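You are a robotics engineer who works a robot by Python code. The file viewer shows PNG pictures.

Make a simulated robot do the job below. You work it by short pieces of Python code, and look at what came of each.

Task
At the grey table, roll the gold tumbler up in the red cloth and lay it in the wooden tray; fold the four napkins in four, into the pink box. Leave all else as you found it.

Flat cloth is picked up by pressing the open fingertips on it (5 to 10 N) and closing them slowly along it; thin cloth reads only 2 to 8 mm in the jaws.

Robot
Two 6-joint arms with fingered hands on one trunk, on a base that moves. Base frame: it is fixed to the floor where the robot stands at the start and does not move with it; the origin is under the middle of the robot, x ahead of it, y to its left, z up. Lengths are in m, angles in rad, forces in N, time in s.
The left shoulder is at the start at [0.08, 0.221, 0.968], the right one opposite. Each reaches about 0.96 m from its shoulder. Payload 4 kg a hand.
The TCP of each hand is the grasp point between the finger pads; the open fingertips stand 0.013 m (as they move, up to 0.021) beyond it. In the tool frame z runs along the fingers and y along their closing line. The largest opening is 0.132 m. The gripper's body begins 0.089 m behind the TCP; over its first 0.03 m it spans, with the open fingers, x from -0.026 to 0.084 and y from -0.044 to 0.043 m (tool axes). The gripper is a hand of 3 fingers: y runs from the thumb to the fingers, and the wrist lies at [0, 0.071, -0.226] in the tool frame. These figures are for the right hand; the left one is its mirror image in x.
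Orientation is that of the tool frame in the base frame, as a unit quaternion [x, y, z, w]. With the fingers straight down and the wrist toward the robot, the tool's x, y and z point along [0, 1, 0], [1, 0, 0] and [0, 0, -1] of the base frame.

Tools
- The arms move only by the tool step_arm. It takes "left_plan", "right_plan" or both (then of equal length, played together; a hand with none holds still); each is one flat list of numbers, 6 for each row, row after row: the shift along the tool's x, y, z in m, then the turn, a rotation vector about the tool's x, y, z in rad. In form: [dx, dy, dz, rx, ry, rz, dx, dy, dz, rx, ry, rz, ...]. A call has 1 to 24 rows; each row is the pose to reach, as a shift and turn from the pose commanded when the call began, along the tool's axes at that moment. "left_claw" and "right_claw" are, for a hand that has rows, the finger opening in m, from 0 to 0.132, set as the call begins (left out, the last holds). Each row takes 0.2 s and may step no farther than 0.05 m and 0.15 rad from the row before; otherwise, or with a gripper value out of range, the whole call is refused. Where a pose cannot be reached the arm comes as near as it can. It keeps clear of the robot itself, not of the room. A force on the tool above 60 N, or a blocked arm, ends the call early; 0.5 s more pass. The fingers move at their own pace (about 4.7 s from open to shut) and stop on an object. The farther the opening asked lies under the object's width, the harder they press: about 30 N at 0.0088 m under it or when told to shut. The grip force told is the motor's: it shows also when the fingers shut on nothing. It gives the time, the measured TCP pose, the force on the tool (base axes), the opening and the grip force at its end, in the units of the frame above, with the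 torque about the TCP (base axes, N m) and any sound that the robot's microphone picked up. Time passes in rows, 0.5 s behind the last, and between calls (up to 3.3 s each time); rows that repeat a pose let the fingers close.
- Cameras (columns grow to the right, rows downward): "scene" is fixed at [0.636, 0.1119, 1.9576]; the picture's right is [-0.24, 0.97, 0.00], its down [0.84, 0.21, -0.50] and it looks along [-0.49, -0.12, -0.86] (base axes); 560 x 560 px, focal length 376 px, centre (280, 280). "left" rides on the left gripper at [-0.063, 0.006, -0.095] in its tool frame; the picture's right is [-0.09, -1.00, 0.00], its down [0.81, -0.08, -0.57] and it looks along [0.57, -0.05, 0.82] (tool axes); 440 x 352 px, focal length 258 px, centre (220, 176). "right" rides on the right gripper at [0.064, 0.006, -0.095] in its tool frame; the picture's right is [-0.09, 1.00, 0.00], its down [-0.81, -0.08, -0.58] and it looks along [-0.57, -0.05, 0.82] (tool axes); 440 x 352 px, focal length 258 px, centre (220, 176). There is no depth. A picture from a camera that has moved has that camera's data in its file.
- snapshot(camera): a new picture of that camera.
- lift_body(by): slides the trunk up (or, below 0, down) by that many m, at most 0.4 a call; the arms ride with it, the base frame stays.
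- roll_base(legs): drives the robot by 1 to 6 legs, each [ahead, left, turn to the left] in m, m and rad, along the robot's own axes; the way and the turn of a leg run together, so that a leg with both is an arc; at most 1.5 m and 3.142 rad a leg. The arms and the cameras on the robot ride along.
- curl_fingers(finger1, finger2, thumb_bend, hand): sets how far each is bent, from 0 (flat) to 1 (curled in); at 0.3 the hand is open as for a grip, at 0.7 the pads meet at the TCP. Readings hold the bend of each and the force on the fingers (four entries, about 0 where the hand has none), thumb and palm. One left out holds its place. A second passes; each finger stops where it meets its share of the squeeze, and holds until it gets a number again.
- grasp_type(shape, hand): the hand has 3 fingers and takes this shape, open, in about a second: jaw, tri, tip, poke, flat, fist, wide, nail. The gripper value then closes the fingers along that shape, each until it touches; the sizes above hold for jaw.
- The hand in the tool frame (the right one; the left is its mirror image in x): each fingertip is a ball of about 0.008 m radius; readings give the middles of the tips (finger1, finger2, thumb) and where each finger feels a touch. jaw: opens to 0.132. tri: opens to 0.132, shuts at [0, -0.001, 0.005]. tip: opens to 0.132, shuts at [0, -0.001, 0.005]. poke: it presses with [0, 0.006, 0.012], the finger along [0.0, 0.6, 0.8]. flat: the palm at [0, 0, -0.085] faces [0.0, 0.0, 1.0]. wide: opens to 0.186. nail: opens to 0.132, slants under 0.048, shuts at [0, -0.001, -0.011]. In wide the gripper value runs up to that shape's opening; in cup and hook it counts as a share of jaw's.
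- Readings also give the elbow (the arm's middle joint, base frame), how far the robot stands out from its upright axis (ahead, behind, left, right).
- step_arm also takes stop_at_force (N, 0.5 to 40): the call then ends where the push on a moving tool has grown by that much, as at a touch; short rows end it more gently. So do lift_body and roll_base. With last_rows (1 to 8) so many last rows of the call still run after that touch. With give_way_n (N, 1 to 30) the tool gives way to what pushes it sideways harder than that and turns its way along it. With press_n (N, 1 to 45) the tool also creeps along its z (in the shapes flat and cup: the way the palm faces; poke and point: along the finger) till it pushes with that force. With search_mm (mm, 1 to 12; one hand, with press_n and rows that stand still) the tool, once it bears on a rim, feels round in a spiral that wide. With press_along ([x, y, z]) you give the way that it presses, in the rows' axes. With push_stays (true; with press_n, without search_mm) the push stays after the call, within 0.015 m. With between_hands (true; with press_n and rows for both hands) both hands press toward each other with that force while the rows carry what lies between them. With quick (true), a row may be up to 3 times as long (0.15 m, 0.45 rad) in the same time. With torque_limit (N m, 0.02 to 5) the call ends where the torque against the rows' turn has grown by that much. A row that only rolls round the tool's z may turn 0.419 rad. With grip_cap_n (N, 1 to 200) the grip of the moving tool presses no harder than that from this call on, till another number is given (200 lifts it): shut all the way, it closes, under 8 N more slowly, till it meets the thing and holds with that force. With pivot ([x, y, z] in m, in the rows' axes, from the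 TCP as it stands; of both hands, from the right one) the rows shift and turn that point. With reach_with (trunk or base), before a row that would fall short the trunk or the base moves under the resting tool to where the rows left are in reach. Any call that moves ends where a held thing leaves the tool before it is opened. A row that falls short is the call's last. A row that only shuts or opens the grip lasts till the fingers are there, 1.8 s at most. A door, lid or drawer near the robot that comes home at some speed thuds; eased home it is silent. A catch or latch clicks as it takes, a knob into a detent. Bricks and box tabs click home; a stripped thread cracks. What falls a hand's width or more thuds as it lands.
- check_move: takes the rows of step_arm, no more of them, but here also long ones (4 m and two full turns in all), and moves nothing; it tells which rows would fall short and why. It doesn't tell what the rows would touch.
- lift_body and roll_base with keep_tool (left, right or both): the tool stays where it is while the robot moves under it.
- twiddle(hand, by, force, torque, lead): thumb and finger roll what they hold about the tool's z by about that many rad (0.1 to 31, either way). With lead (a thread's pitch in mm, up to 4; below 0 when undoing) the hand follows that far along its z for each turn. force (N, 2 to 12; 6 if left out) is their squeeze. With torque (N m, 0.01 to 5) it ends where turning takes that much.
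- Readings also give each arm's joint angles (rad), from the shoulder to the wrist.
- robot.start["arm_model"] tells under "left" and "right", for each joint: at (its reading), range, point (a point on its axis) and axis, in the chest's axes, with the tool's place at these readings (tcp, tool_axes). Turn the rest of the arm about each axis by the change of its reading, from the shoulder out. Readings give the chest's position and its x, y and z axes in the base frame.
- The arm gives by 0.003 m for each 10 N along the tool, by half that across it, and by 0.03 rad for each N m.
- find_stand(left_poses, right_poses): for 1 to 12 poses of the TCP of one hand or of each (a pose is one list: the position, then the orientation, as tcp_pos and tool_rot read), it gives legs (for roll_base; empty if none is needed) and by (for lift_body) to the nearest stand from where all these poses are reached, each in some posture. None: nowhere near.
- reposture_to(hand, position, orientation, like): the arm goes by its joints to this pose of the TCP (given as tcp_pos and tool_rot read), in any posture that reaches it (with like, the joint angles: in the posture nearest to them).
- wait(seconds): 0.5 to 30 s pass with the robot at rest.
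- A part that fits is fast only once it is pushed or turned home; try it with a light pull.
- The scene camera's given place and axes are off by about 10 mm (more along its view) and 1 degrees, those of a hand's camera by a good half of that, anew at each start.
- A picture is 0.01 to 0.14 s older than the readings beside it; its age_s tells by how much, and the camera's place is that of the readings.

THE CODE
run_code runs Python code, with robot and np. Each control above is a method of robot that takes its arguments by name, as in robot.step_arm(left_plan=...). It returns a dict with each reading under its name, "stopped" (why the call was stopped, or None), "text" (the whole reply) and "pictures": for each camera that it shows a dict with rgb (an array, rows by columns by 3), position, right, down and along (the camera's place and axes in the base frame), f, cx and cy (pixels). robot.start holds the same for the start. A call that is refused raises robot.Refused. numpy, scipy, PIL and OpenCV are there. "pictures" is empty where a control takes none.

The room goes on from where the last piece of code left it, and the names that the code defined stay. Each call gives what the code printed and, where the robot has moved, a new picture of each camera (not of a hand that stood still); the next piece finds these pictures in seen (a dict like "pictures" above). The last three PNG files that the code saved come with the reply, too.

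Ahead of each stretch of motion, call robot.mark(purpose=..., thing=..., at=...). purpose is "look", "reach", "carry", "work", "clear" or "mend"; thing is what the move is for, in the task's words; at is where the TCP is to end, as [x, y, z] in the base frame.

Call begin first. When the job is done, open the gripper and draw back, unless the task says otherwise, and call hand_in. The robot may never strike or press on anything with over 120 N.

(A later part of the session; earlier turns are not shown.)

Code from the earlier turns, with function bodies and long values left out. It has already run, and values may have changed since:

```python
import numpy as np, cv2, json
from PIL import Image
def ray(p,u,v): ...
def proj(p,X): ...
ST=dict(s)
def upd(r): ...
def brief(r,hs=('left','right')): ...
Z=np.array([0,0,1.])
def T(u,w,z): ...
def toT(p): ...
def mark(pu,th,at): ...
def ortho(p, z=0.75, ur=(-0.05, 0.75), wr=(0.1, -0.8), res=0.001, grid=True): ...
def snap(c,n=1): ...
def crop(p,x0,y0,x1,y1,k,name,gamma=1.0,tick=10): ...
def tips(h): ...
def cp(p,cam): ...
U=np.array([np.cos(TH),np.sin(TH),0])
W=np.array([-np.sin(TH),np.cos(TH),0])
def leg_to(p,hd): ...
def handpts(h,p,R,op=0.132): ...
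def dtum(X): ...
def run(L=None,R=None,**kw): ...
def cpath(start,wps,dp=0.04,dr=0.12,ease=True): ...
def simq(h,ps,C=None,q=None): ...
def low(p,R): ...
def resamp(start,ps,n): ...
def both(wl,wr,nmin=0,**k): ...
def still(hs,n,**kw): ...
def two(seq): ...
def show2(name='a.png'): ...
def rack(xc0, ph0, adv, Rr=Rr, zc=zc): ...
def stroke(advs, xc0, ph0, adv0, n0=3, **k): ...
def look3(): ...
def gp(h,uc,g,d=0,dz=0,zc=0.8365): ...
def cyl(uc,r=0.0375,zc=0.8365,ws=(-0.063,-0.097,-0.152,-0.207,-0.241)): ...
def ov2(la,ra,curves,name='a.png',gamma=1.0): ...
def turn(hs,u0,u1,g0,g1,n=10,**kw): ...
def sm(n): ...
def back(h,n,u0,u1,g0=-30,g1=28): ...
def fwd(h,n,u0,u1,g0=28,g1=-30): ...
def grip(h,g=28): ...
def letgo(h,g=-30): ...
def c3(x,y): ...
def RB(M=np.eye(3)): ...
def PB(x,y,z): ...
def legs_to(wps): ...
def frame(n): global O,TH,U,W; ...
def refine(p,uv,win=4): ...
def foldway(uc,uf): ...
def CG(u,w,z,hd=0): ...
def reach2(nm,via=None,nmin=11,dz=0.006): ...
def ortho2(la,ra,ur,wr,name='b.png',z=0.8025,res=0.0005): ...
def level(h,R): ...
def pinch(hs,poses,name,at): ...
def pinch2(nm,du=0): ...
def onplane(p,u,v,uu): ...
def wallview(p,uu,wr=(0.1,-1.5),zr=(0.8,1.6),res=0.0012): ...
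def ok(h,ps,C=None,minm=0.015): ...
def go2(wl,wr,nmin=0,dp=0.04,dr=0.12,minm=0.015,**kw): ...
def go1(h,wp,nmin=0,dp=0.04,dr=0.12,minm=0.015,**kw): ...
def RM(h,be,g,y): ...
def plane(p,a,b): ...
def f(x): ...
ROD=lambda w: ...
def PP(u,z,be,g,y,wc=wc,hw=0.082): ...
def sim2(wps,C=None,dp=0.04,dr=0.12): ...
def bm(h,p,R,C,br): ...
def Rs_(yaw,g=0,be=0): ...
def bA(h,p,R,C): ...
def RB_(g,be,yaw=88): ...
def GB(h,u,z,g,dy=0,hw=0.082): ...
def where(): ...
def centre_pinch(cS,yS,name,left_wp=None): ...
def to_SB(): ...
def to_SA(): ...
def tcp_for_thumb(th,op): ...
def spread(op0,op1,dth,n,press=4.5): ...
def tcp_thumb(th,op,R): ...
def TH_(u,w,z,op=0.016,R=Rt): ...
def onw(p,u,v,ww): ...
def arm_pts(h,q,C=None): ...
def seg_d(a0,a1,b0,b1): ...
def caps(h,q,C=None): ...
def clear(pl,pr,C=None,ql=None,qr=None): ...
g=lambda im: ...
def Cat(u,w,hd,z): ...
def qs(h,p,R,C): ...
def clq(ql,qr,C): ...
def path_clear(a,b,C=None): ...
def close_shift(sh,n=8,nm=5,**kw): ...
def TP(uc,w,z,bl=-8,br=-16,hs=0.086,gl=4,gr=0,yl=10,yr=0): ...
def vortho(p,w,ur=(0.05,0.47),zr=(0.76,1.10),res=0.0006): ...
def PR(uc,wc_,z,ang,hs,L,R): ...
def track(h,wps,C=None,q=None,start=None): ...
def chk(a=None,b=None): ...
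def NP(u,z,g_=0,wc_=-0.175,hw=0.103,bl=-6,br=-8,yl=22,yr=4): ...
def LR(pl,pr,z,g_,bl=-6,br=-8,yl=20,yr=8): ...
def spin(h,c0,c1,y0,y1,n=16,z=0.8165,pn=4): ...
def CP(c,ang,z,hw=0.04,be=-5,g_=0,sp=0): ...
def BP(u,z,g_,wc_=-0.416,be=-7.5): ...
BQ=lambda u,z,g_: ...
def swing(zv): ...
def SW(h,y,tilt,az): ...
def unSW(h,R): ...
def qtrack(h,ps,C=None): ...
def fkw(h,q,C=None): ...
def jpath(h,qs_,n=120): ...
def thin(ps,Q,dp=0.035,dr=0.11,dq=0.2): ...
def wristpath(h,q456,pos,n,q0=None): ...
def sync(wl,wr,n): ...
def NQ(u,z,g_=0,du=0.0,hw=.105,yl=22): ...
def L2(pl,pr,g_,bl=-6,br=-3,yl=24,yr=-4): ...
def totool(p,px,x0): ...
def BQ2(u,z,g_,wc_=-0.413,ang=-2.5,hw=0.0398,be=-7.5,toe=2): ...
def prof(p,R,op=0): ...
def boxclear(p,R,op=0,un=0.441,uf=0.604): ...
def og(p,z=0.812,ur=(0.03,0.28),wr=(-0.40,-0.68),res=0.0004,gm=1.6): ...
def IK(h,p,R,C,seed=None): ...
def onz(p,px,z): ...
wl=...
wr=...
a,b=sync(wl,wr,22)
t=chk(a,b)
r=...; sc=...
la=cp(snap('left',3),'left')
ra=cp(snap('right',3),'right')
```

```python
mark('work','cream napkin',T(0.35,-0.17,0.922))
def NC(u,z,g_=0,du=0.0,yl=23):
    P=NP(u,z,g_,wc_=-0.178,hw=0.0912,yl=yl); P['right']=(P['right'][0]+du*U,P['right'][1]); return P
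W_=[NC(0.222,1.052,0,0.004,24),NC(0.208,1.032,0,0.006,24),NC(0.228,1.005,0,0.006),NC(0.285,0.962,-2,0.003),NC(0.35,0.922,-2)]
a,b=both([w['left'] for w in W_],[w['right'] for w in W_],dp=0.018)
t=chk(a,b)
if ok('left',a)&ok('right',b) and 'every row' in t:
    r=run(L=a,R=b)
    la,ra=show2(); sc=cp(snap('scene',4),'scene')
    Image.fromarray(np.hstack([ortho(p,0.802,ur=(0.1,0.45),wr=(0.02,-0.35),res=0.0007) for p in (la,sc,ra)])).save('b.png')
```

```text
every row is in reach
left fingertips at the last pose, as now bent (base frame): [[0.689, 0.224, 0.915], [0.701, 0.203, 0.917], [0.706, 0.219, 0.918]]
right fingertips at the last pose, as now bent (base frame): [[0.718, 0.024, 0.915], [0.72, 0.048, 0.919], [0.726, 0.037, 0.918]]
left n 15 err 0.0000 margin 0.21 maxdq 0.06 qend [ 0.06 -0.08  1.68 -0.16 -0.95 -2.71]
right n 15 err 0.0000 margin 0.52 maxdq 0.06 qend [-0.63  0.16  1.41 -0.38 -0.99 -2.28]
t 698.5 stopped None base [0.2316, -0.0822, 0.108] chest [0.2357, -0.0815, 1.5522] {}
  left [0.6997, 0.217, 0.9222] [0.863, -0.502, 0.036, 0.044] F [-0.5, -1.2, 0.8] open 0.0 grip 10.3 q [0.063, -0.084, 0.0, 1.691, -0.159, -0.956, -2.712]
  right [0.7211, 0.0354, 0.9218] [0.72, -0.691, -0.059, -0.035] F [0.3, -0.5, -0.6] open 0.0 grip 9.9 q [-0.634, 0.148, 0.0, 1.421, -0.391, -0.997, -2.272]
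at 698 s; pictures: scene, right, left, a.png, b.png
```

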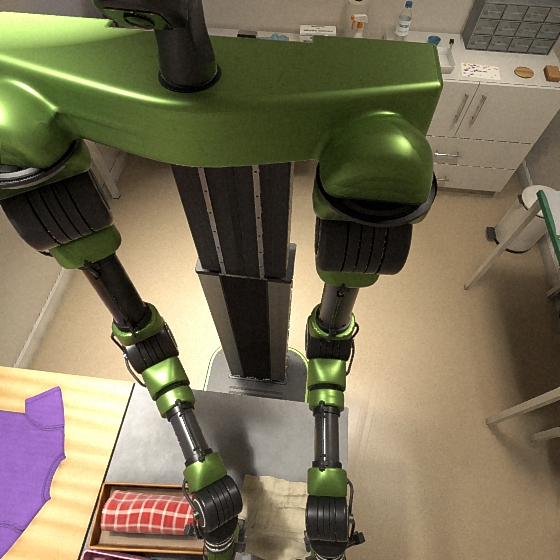

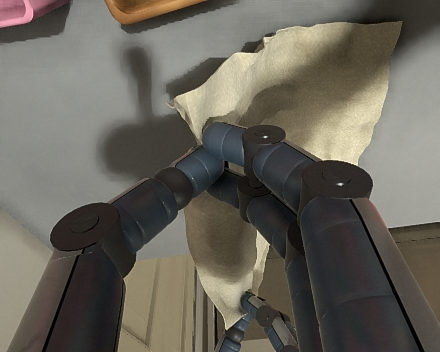

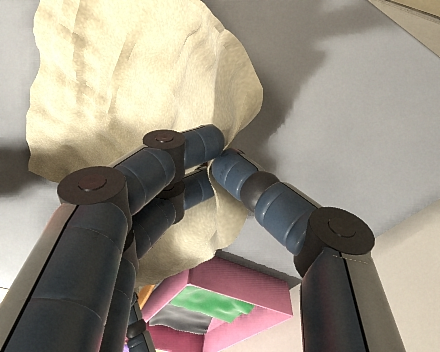

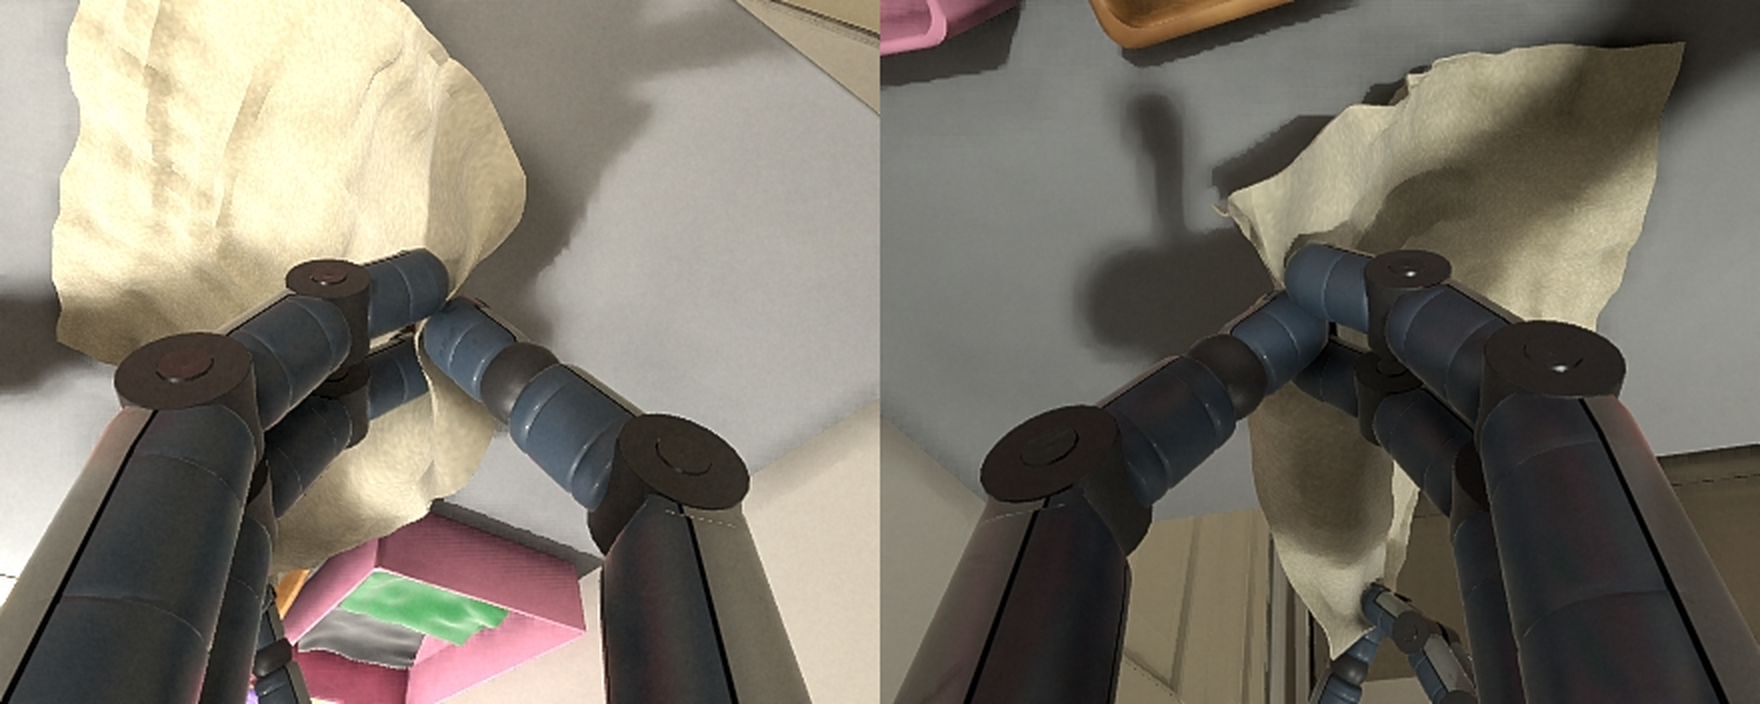

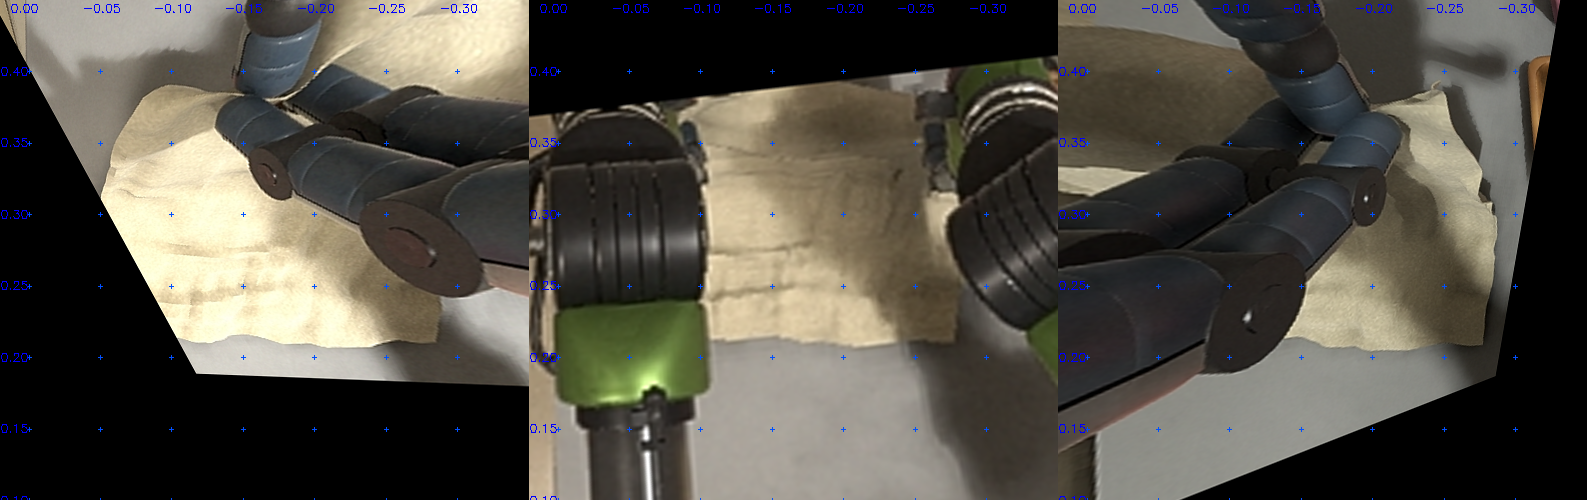

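```python
def L3_(u,z,g_,wc_,du=-0.004,hw=0.0912): return L2((u-du/2,wc_+hw,z),(u+du/2,wc_-hw,z),g_,bl=-6,br=-6,yl=24,yr=6)
W_=[L3_(0.338,0.903,5,-0.172,0),L3_(0.298,0.886,16,-0.166),L3_(0.266,0.861,26,-0.162),L3_(0.251,0.842,30,-0.160)]
a,b=sync([w['left'] for w in W_],[w['right'] for w in W_],14)
print(path_clear(a,b).min()); print(qtrack('left',a)[-5:])
t=chk(a,b)
if ok('left',a)&ok('right',b) and 'every row' in t:
    r=run(L=a,R=b)
    la,ra=show2(); sc=cp(snap('scene',4),'scene')
    Image.fromarray(np.hstack([ortho(p,0.802,ur=(0.1,0.45),wr=(0.02,-0.35),res=0.0007) for p in (la,sc,ra)])).save('b.png')
```

```text
0.029
[[-0.02 -0.44  1.62 -1.38 -0.33 -1.52  0.  ]
 [-0.03 -0.44  1.59 -1.57 -0.33 -1.33  0.  ]
 [-0.03 -0.45  1.57 -1.72 -0.35 -1.17  0.  ]
 [-0.04 -0.45  1.54 -1.85 -0.37 -1.04  0.01]
 [-0.04 -0.45  1.52 -1.91 -0.38 -0.98  0.01]]
every row is in reach
left fingertips at the last pose, as now bent (base frame): [[0.595, 0.233, 0.833], [0.606, 0.212, 0.835], [0.609, 0.227, 0.842]]
right fingertips at the last pose, as now bent (base frame): [[0.618, 0.032, 0.835], [0.62, 0.056, 0.839], [0.625, 0.044, 0.841]]
left n 14 err 0.0000 margin 0.31 maxdq 0.32 qend [-0.04 -0.45  1.52 -1.91 -0.38 -0.98]
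right n 14 err 0.0000 margin 0.74 maxdq 0.11 qend [-1.13 -0.01  1.16 -1.4  -1.05 -1.17]
t 701.8 stopped None base [0.2316, -0.0822, 0.108] chest [0.2343, -0.0816, 1.5522] {}
  left [0.602, 0.2242, 0.8417] [0.831, -0.488, 0.174, -0.2] F [1.1, 0.0, 0.4] open 0.0 grip 10.2 q [-0.049, -0.452, 0.0, 1.52, -1.918, -0.387, -0.965]
  right [0.6185, 0.0424, 0.8421] [0.695, -0.67, 0.145, -0.217] F [-0.3, 0.1, -0.2] open 0.0 grip 2.8 q [-1.124, -0.017, 0.0, 1.166, -1.393, -1.051, -1.18]
at 703 s; pictures: scene, right, left, a.png, b.png
```

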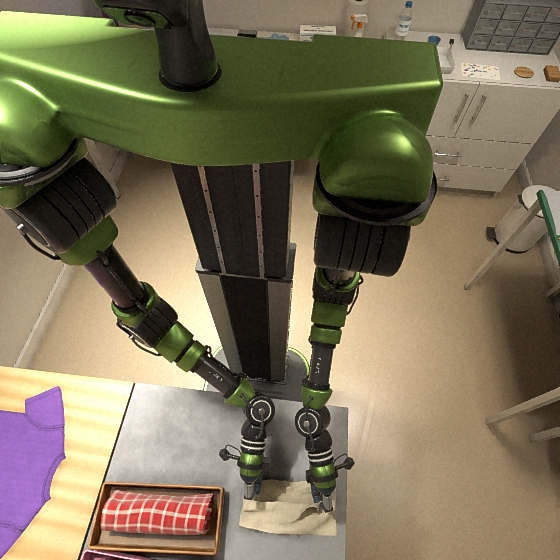

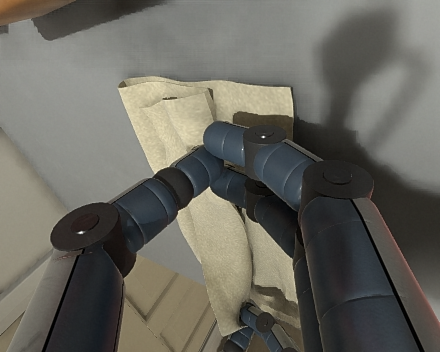

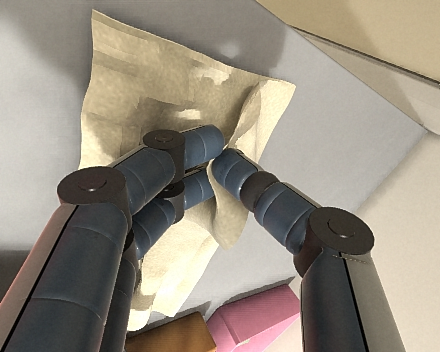

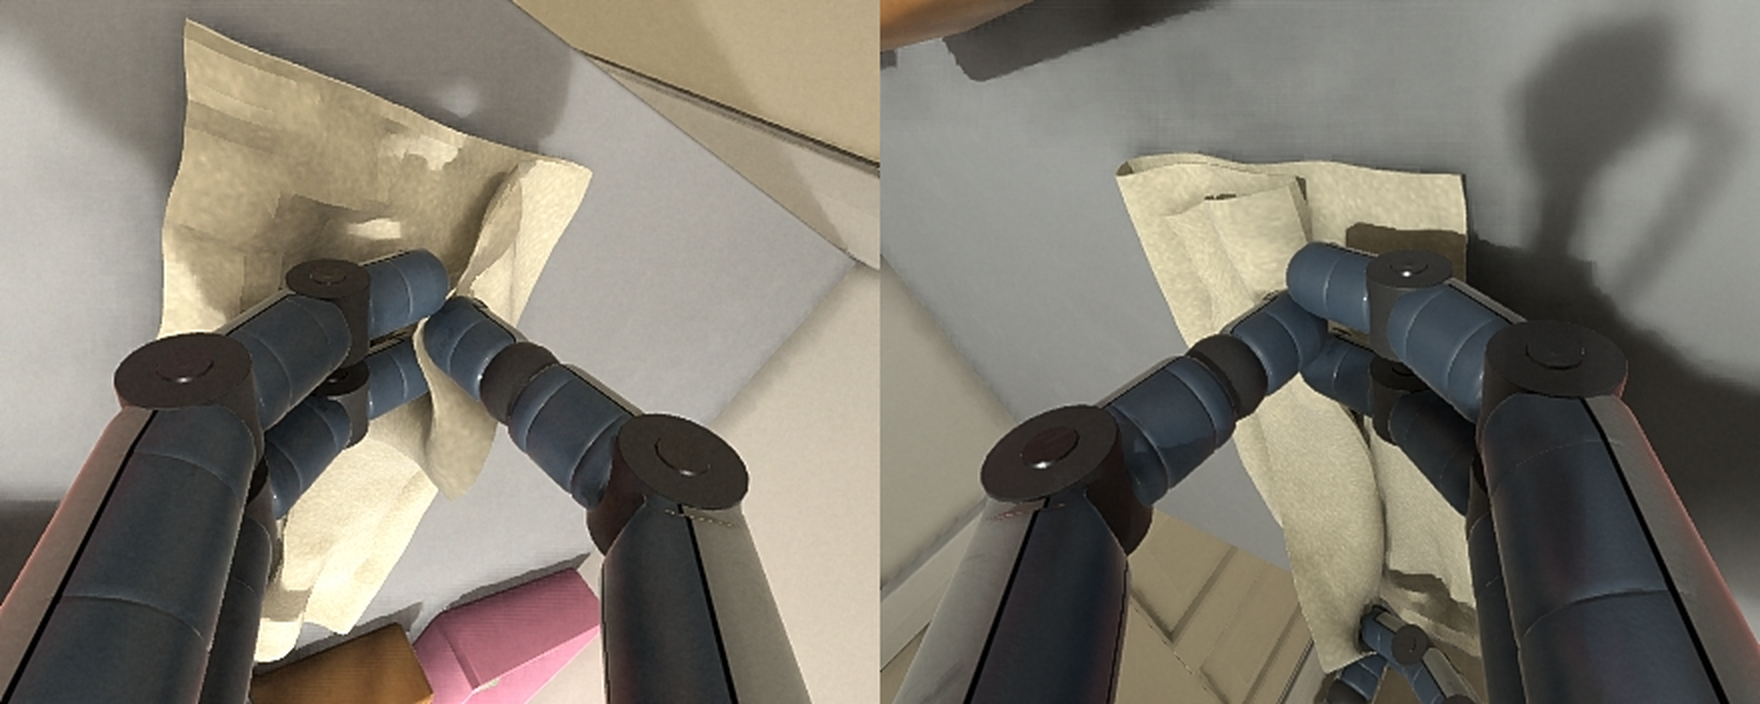

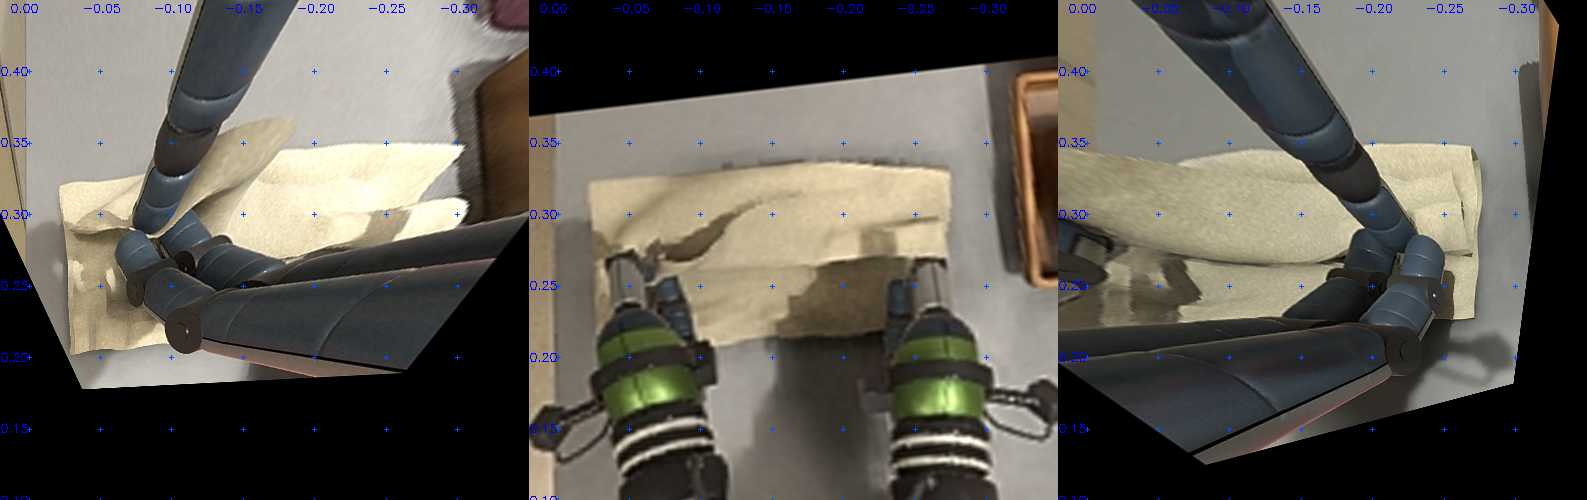

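```python
where()
la=cp(snap('left',4),'left'); ra=cp(snap('right',4),'right'); sc=cp(snap('scene',6),'scene'); rm0=ra; lm0=la; sm0=sc
crop(ra,100,60,320,340,4,'a.png',gamma=1.3)
crop(sc,230,470,350,550,10,'b.png',gamma=1.8)
crop(la,110,60,320,345,4,'c.png',gamma=1.8)
print(ST['right_opening'],ST['right_grasp_force'],ST['left_opening'],ST['left_grasp_force'])
```

```text
stand [-0.1498 -0.331 ] -0.38 chest z 1.552 [[0.2533, -0.069, 0.8417], [0.2489, -0.2515, 0.8421]]
0.0 2.8 0.0 10.2
at 707 s; pictures: a.png, b.png, c.png
```

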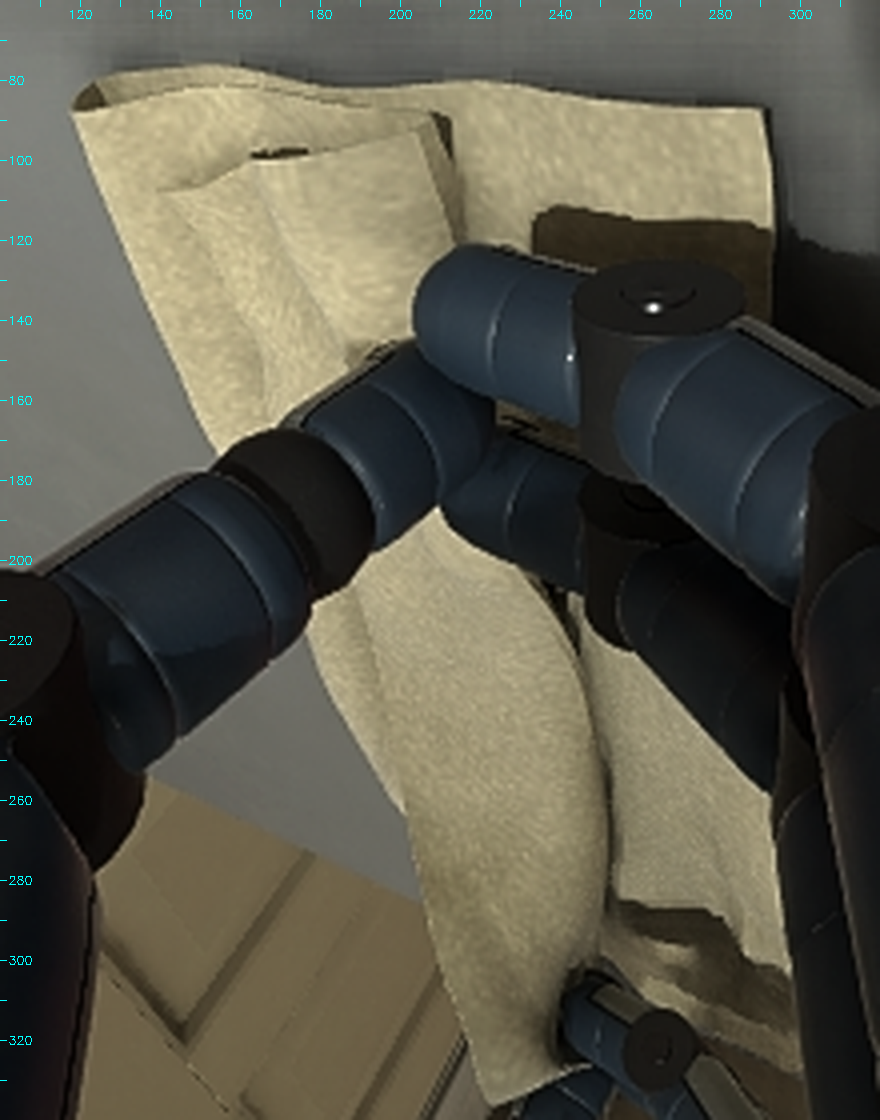

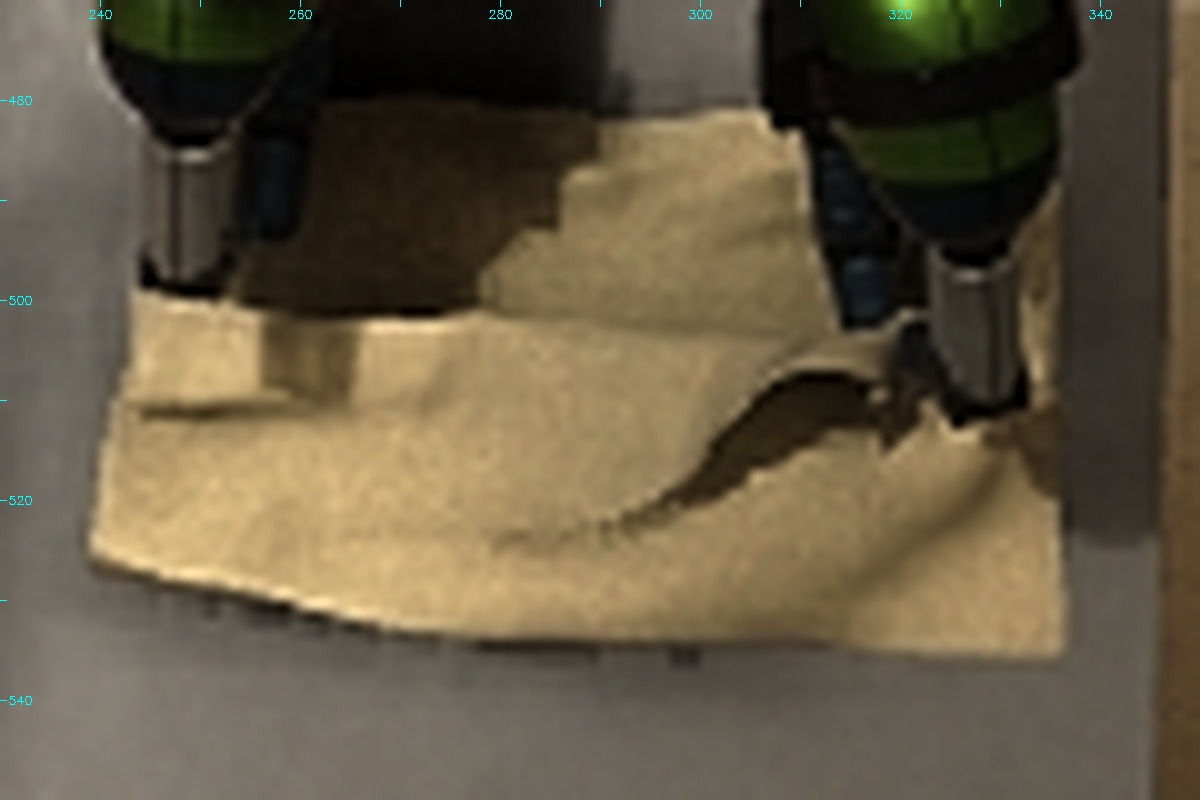

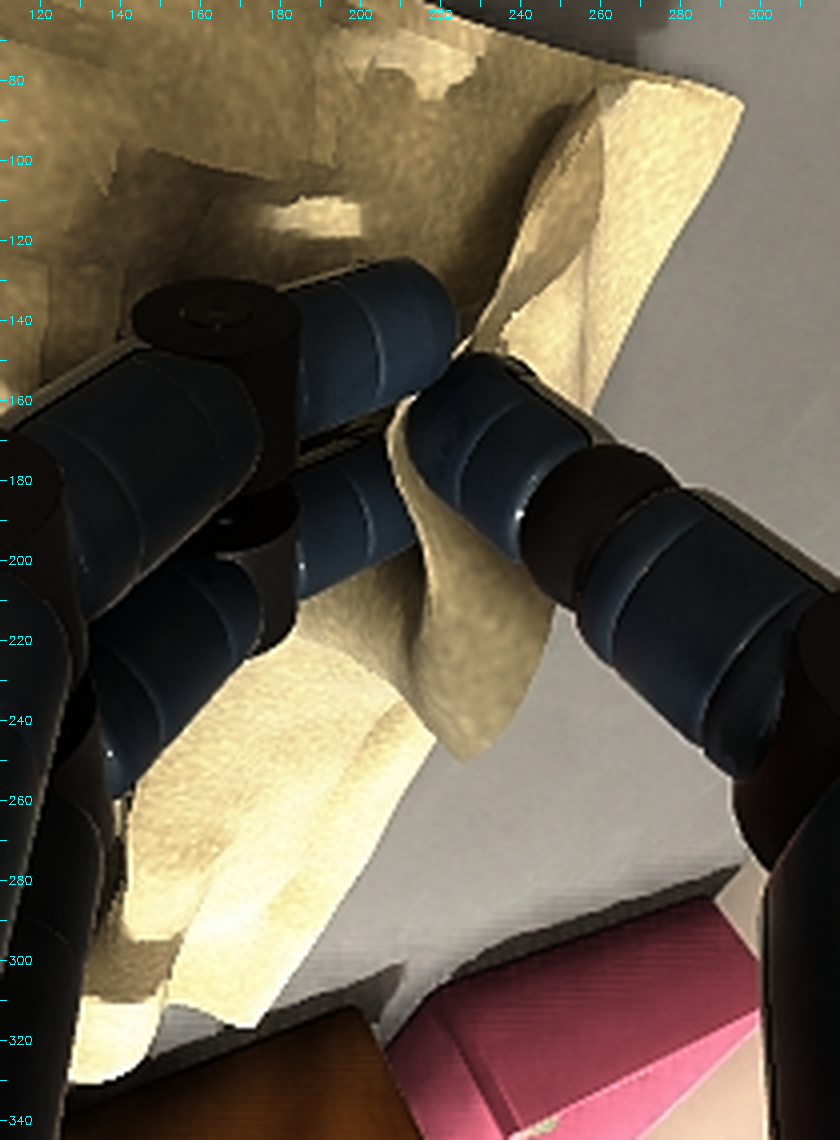

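```python
def curve_x(pa,pts,pb,poly,zs=np.arange(0.80,0.89,0.001)):
    poly=np.array(poly,float); P=np.vstack([np.linspace(poly[i],poly[i+1],30) for i in range(len(poly)-1)])
    for px in pts:
        o,d=ray(pa,*px); X=np.array([o+d*(z-o[2])/d[2] for z in zs]); uv=proj(pb,X)
        dd=np.linalg.norm(uv[:,None]-P[None],axis=2).min(1); i=dd.argmin(); print(px,toT(X[i]).round(3),round(dd[i],1))
sp=[(270,523),(280,524),(290,522),(297,518),(301,513),(305,508.5),(310,507)]
print('right'); curve_x(sm0,sp,rm0,[(165,160),(188,208),(196,240),(203,270),(210,300),(222,336)])
print('left'); curve_x(sm0,sp,lm0,[(248,212),(241,231),(233,246),(226,250),(218,243),(210,235),(190,255),(165,290)])
for nm,px,z in [('K2',(141,107),0.809),('step',(165,101),0.811),('crease R',(207,92),0.812),('fold R',(118,86),0.804),('BR',(291,87),0.803),('crease mid',(245,225),0.81),('crease 2',(251,265),0.81)]:
    print(nm,onz(rm0,px,z).round(3))
for nm,px,z in [('BL',(93,9),0.803),('fold L',(296,86),0.804)]: print(nm,onz(lm0,px,z).round(3))
Image.fromarray(np.hstack([og(p,0.808,ur=(0.18,0.37),wr=(0.0,-0.31),res=0.0004,gm=gm) for p,gm in ((sm0,1.8),(rm0,1.3))])).save('b.png')
```

```text
right
(270, 523) [ 0.315 -0.195  0.811] 0.2
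(280, 524) [ 0.314 -0.169  0.81 ] 0.4
(290, 522) [ 0.307 -0.144  0.82 ] 0.5
(297, 518) [ 0.296 -0.128  0.833] 0.4
(301, 513) [ 0.284 -0.119  0.847] 0.4
(305, 508.5) [ 0.273 -0.111  0.857] 0.3
(310, 507) [ 0.268 -0.099  0.862] 0.6
left
(270, 523) [ 0.315 -0.195  0.801] 0.7
(280, 524) [ 0.314 -0.169  0.806] 0.3
(290, 522) [ 0.307 -0.144  0.816] 0.5
(297, 518) [ 0.296 -0.128  0.836] 0.1
(301, 513) [ 0.284 -0.118  0.835] 0.2
(305, 508.5) [ 0.273 -0.11   0.842] 0.1
(310, 507) [ 0.268 -0.098  0.86 ] 0.5
K2 [ 0.323 -0.26   0.809]
step [ 0.299 -0.266  0.811]
crease R [ 0.267 -0.272  0.812]
fold R [ 0.344 -0.271  0.804]
BR [ 0.227 -0.272  0.803]
crease mid [ 0.261 -0.171  0.81 ]
crease 2 [ 0.262 -0.118  0.81 ]
BL [ 0.202 -0.029  0.803]
fold L [ 0.317 -0.021  0.804]
at 707 s; pictures: b.png
```

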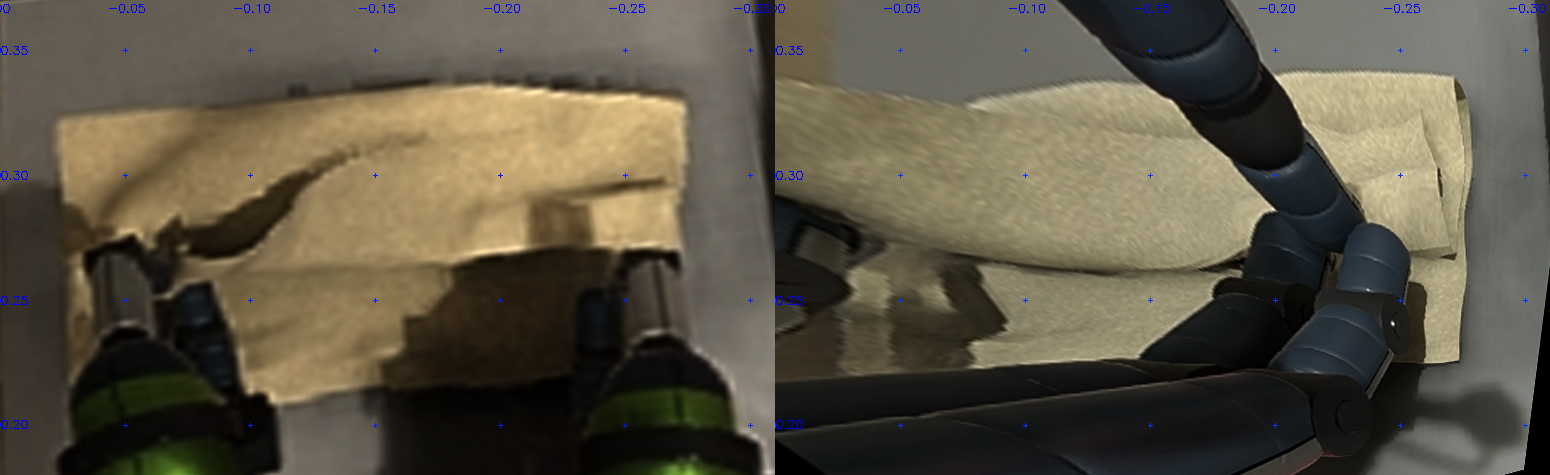

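```python
mark('mend','cream napkin',T(0.30,-0.168,0.83))
OP=0.07
RS=RM('right',-8,-12,-4)
def tcp_for_thumb(th,R,op=OP): return T(*th)-R@np.array([0,-(op/2+0.009),0.0038])
pR1=tcp_for_thumb((0.345,-0.168,0.852),RS); print(toT(pR1))
wr=[(T(0.262,-0.235,0.872),RM('right',-7,14,3)),(pR1+0.012*Z-0.012*W,RM('right',-8,-4,-2)),(pR1,RS)]
wl=[(T(0.254,-0.067,0.856),RM('left',-7,29,24)),(T(0.255,-0.064,0.872),RM('left',-8,28,24)),(T(0.255,-0.062,0.882),RM('left',-9,27,24))]
a,b=sync(wl,wr,11)
print(path_clear(a,b)); print(qtrack('left',a)[::2]); t=chk(a,b)
if ok('left',a)&ok('right',b) and 'every row' in t and path_clear(a,b).min()>0.005:
    r=run(L=a,R=b,right_claw=OP)
    la,ra=show2(); sc=cp(snap('scene',5),'scene'); crop(sc,230,470,350,555,9,'b.png',gamma=1.6)
    print(toT(tips('right')).round(3))
```

```text
[ 0.3029 -0.1715  0.8648]
[0.035 0.041 0.049 0.057 0.063 0.068 0.069 0.068 0.067 0.069 0.07 ]
[[-0.03 -0.45  1.54 -1.89 -0.36 -1.    0.  ]
 [-0.01 -0.47  1.58 -1.82 -0.32 -1.08  0.  ]
 [ 0.02 -0.48  1.62 -1.72 -0.28 -1.18  0.  ]
 [ 0.05 -0.49  1.66 -1.61 -0.24 -1.3   0.01]
 [ 0.07 -0.5   1.69 -1.48 -0.21 -1.44  0.01]
 [ 0.09 -0.5   1.71 -1.37 -0.19 -1.54  0.01]]
every row is in reach
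left fingertips at the last pose, as now bent (base frame): [[0.596, 0.24, 0.873], [0.607, 0.218, 0.876], [0.61, 0.234, 0.882]]
right fingertips at the last pose, as now bent (base frame): [[0.66, 0.117, 0.86], [0.656, 0.14, 0.863], [0.667, 0.13, 0.86]]
left n 11 err 0.0000 margin 0.65 maxdq 0.07 qend [ 0.09 -0.5   1.71 -1.37 -0.19 -1.54]
right n 11 err 0.0000 margin 0.77 maxdq 0.15 qend [-0.78  0.37  0.95 -0.29 -0.89 -2.23]
t 710.4 stopped None base [0.2316, -0.0822, 0.108] chest [0.2349, -0.0812, 1.5522] {}
  left [0.6027, 0.2323, 0.8817] [0.834, -0.495, 0.18, -0.163] F [1.0, -0.2, 0.3] open 0.0 grip 10.4 q [0.093, -0.506, 0.0, 1.714, -1.367, -0.192, -1.548]
  right [0.6629, 0.1286, 0.8653] [0.76, -0.638, -0.119, 0.035] F [1.0, -1.6, 0.3] open 0.07 grip 0.1 q [-0.785, 0.365, 0.0, 0.97, -0.293, -0.901, -2.238]
[[ 0.26  -0.185  0.868]
 [ 0.259 -0.162  0.871]
 [ 0.345 -0.167  0.852]]
at 710 s; pictures: scene, right, left, a.png, b.png
```

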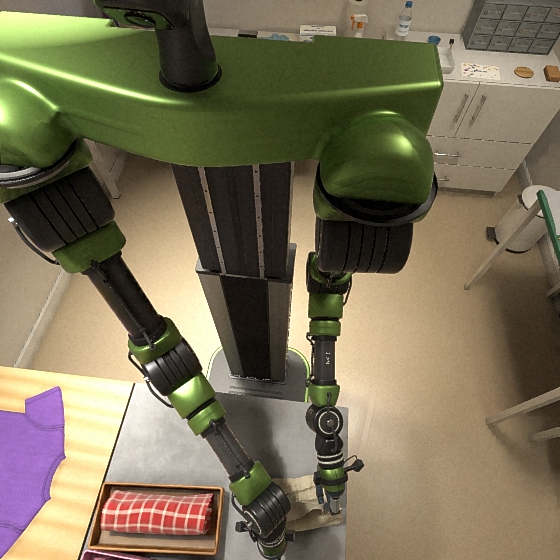

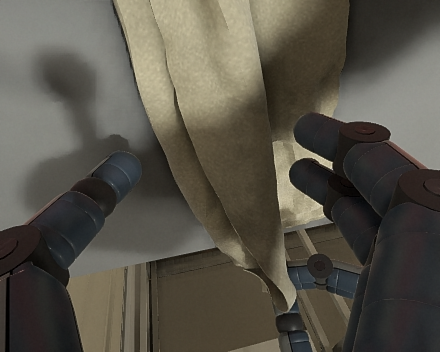

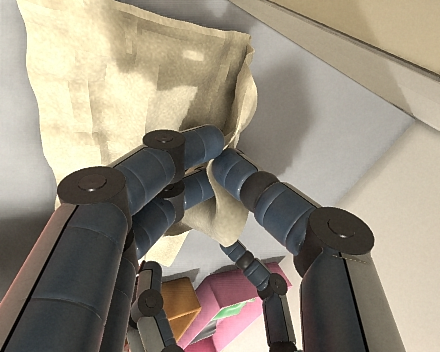

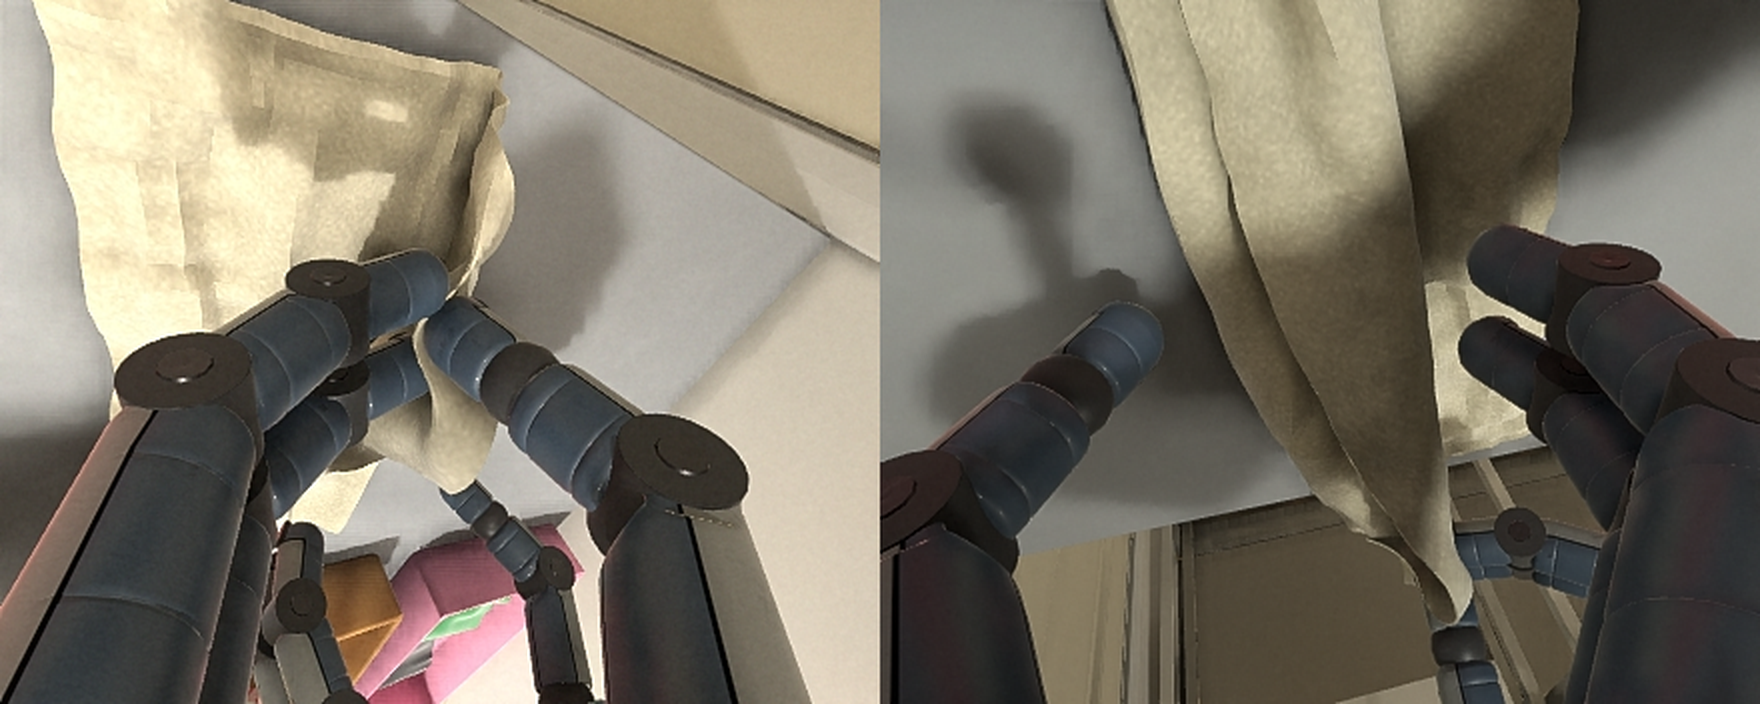

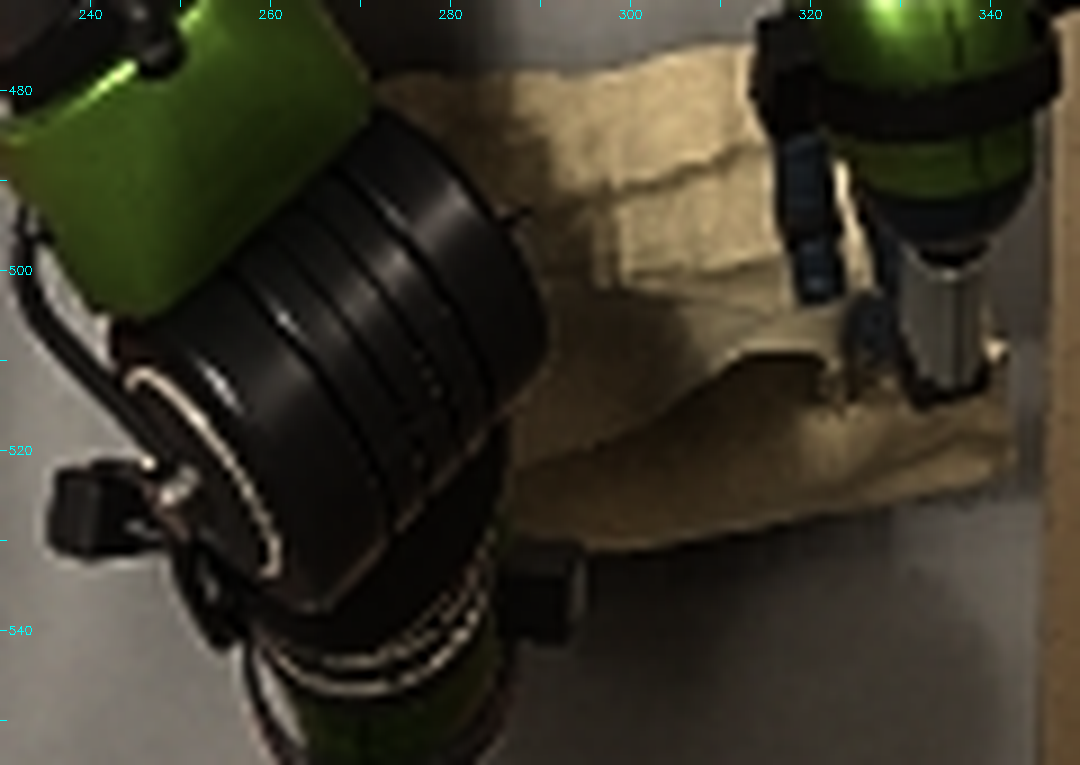

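```python
ra=cp(snap('right',4),'right'); la=cp(snap('left',3),'left'); sc=cp(snap('scene',6),'scene'); rm1=ra; sm1=sc
crop(ra,100,0,360,330,3,'a.png',gamma=1.1)
sp=[(288,521.5),(293,520.5),(298,518.5),(303,515),(308,511.5),(314,509)]
curve_x(sm1,sp,rm1,[(151,0),(165,45),(176,100),(190,150),(207,190),(232,225),(252,258),(275,300)],zs=np.arange(0.80,0.92,0.001))
print('fold'); curve_x(sm1,[(290,531),(300,531),(312,529),(325,526)],rm1,[(114,0),(135,75),(160,140),(185,195),(210,240),(240,268)],zs=np.arange(0.80,0.92,0.001))
Image.fromarray(np.hstack([og(p,0.805,ur=(0.15,0.37),wr=(0.02,-0.31),res=0.0006,gm=gm) for p,gm in ((la,1.6),(sm1,1.3),(rm1,1.0))])).save('b.png')
```

```text
(288, 521.5) [ 0.305 -0.151  0.864] 0.3
(293, 520.5) [ 0.302 -0.138  0.859] 0.4
(298, 518.5) [ 0.296 -0.126  0.862] 0.6
(303, 515) [ 0.287 -0.116  0.888] 0.7
(308, 511.5) [ 0.279 -0.106  0.902] 5.0
(314, 509) [ 0.272 -0.091  0.896] 9.5
fold
(290, 531) [ 0.326 -0.142  0.808] 0.4
(300, 531) [ 0.324 -0.115  0.8  ] 1.1
(312, 529) [ 0.316 -0.085  0.806] 0.2
(325, 526) [ 0.305 -0.054  0.817] 0.2
at 710 s; pictures: a.png, b.png
```

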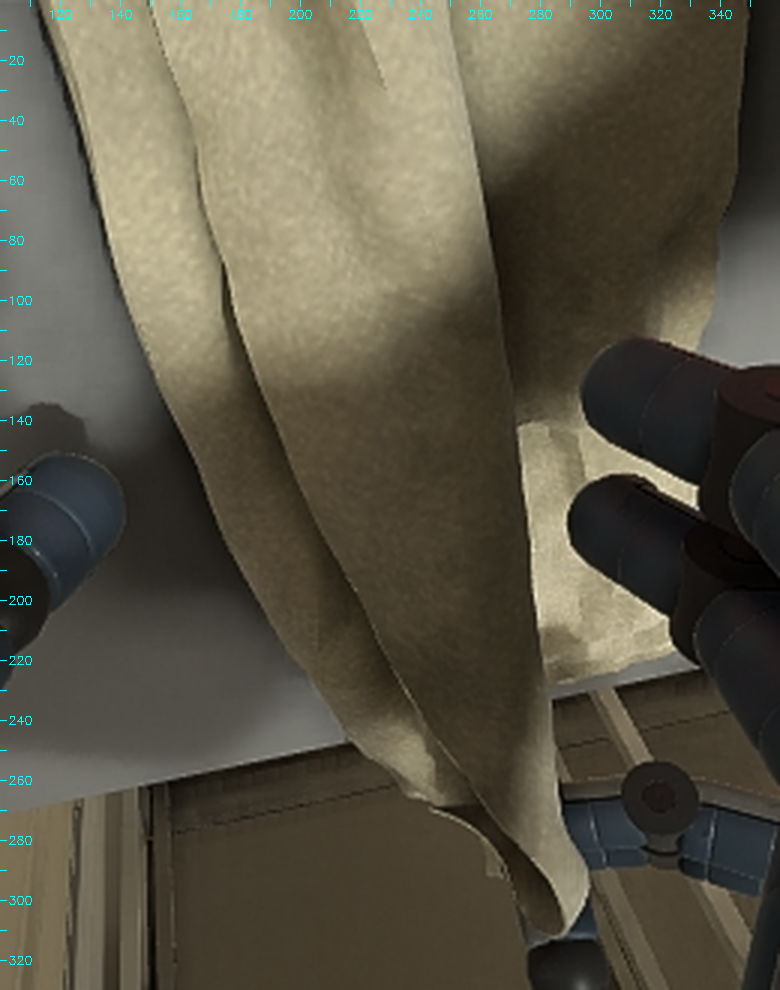

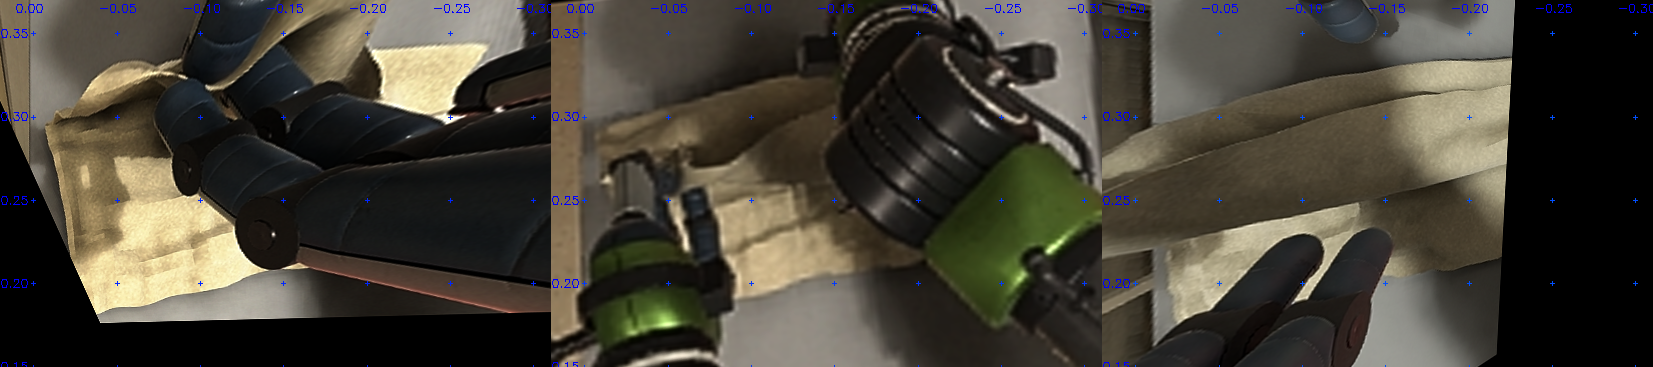

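```python
lm1=la; crop(la,120,180,290,320,6,'a.png',gamma=1.6)
for px in [(165,45),(176,100),(190,150),(207,190),(232,225)]:
    o,d=ray(rm1,*px); print(px,[(z,toT(o+d*(z-o[2])/d[2])[:2].round(3).tolist(),proj(lm1,o+d*(z-o[2])/d[2])[0].round(0).tolist()) for z in [0.81,0.825,0.84,0.855]])
```

```text
(165, 45) [(0.81, [0.316, -0.207], [170.0, 239.0]), (0.825, [0.316, -0.211], [173.0, 254.0]), (0.84, [0.316, -0.215], [177.0, 269.0]), (0.855, [0.317, -0.219], [181.0, 285.0])]
(176, 100) [(0.81, [0.314, -0.178], [179.0, 221.0]), (0.825, [0.315, -0.185], [182.0, 238.0]), (0.84, [0.315, -0.192], [185.0, 255.0]), (0.855, [0.316, -0.199], [188.0, 274.0])]
(190, 150) [(0.81, [0.31, -0.141], [189.0, 195.0]), (0.825, [0.311, -0.152], [191.0, 215.0]), (0.84, [0.312, -0.163], [194.0, 236.0]), (0.855, [0.313, -0.174], [196.0, 258.0])]
(207, 190) [(0.81, [0.301, -0.101], [199.0, 159.0]), (0.825, [0.303, -0.116], [201.0, 185.0]), (0.84, [0.304, -0.132], [202.0, 212.0]), (0.855, [0.306, -0.147], [203.0, 239.0])]
(232, 225) [(0.81, [0.28, -0.05], [205.0, 95.0]), (0.825, [0.284, -0.07], [206.0, 135.0]), (0.84, [0.288, -0.091], [207.0, 173.0]), (0.855, [0.292, -0.112], [207.0, 210.0])]
at 710 s; pictures: a.png
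```

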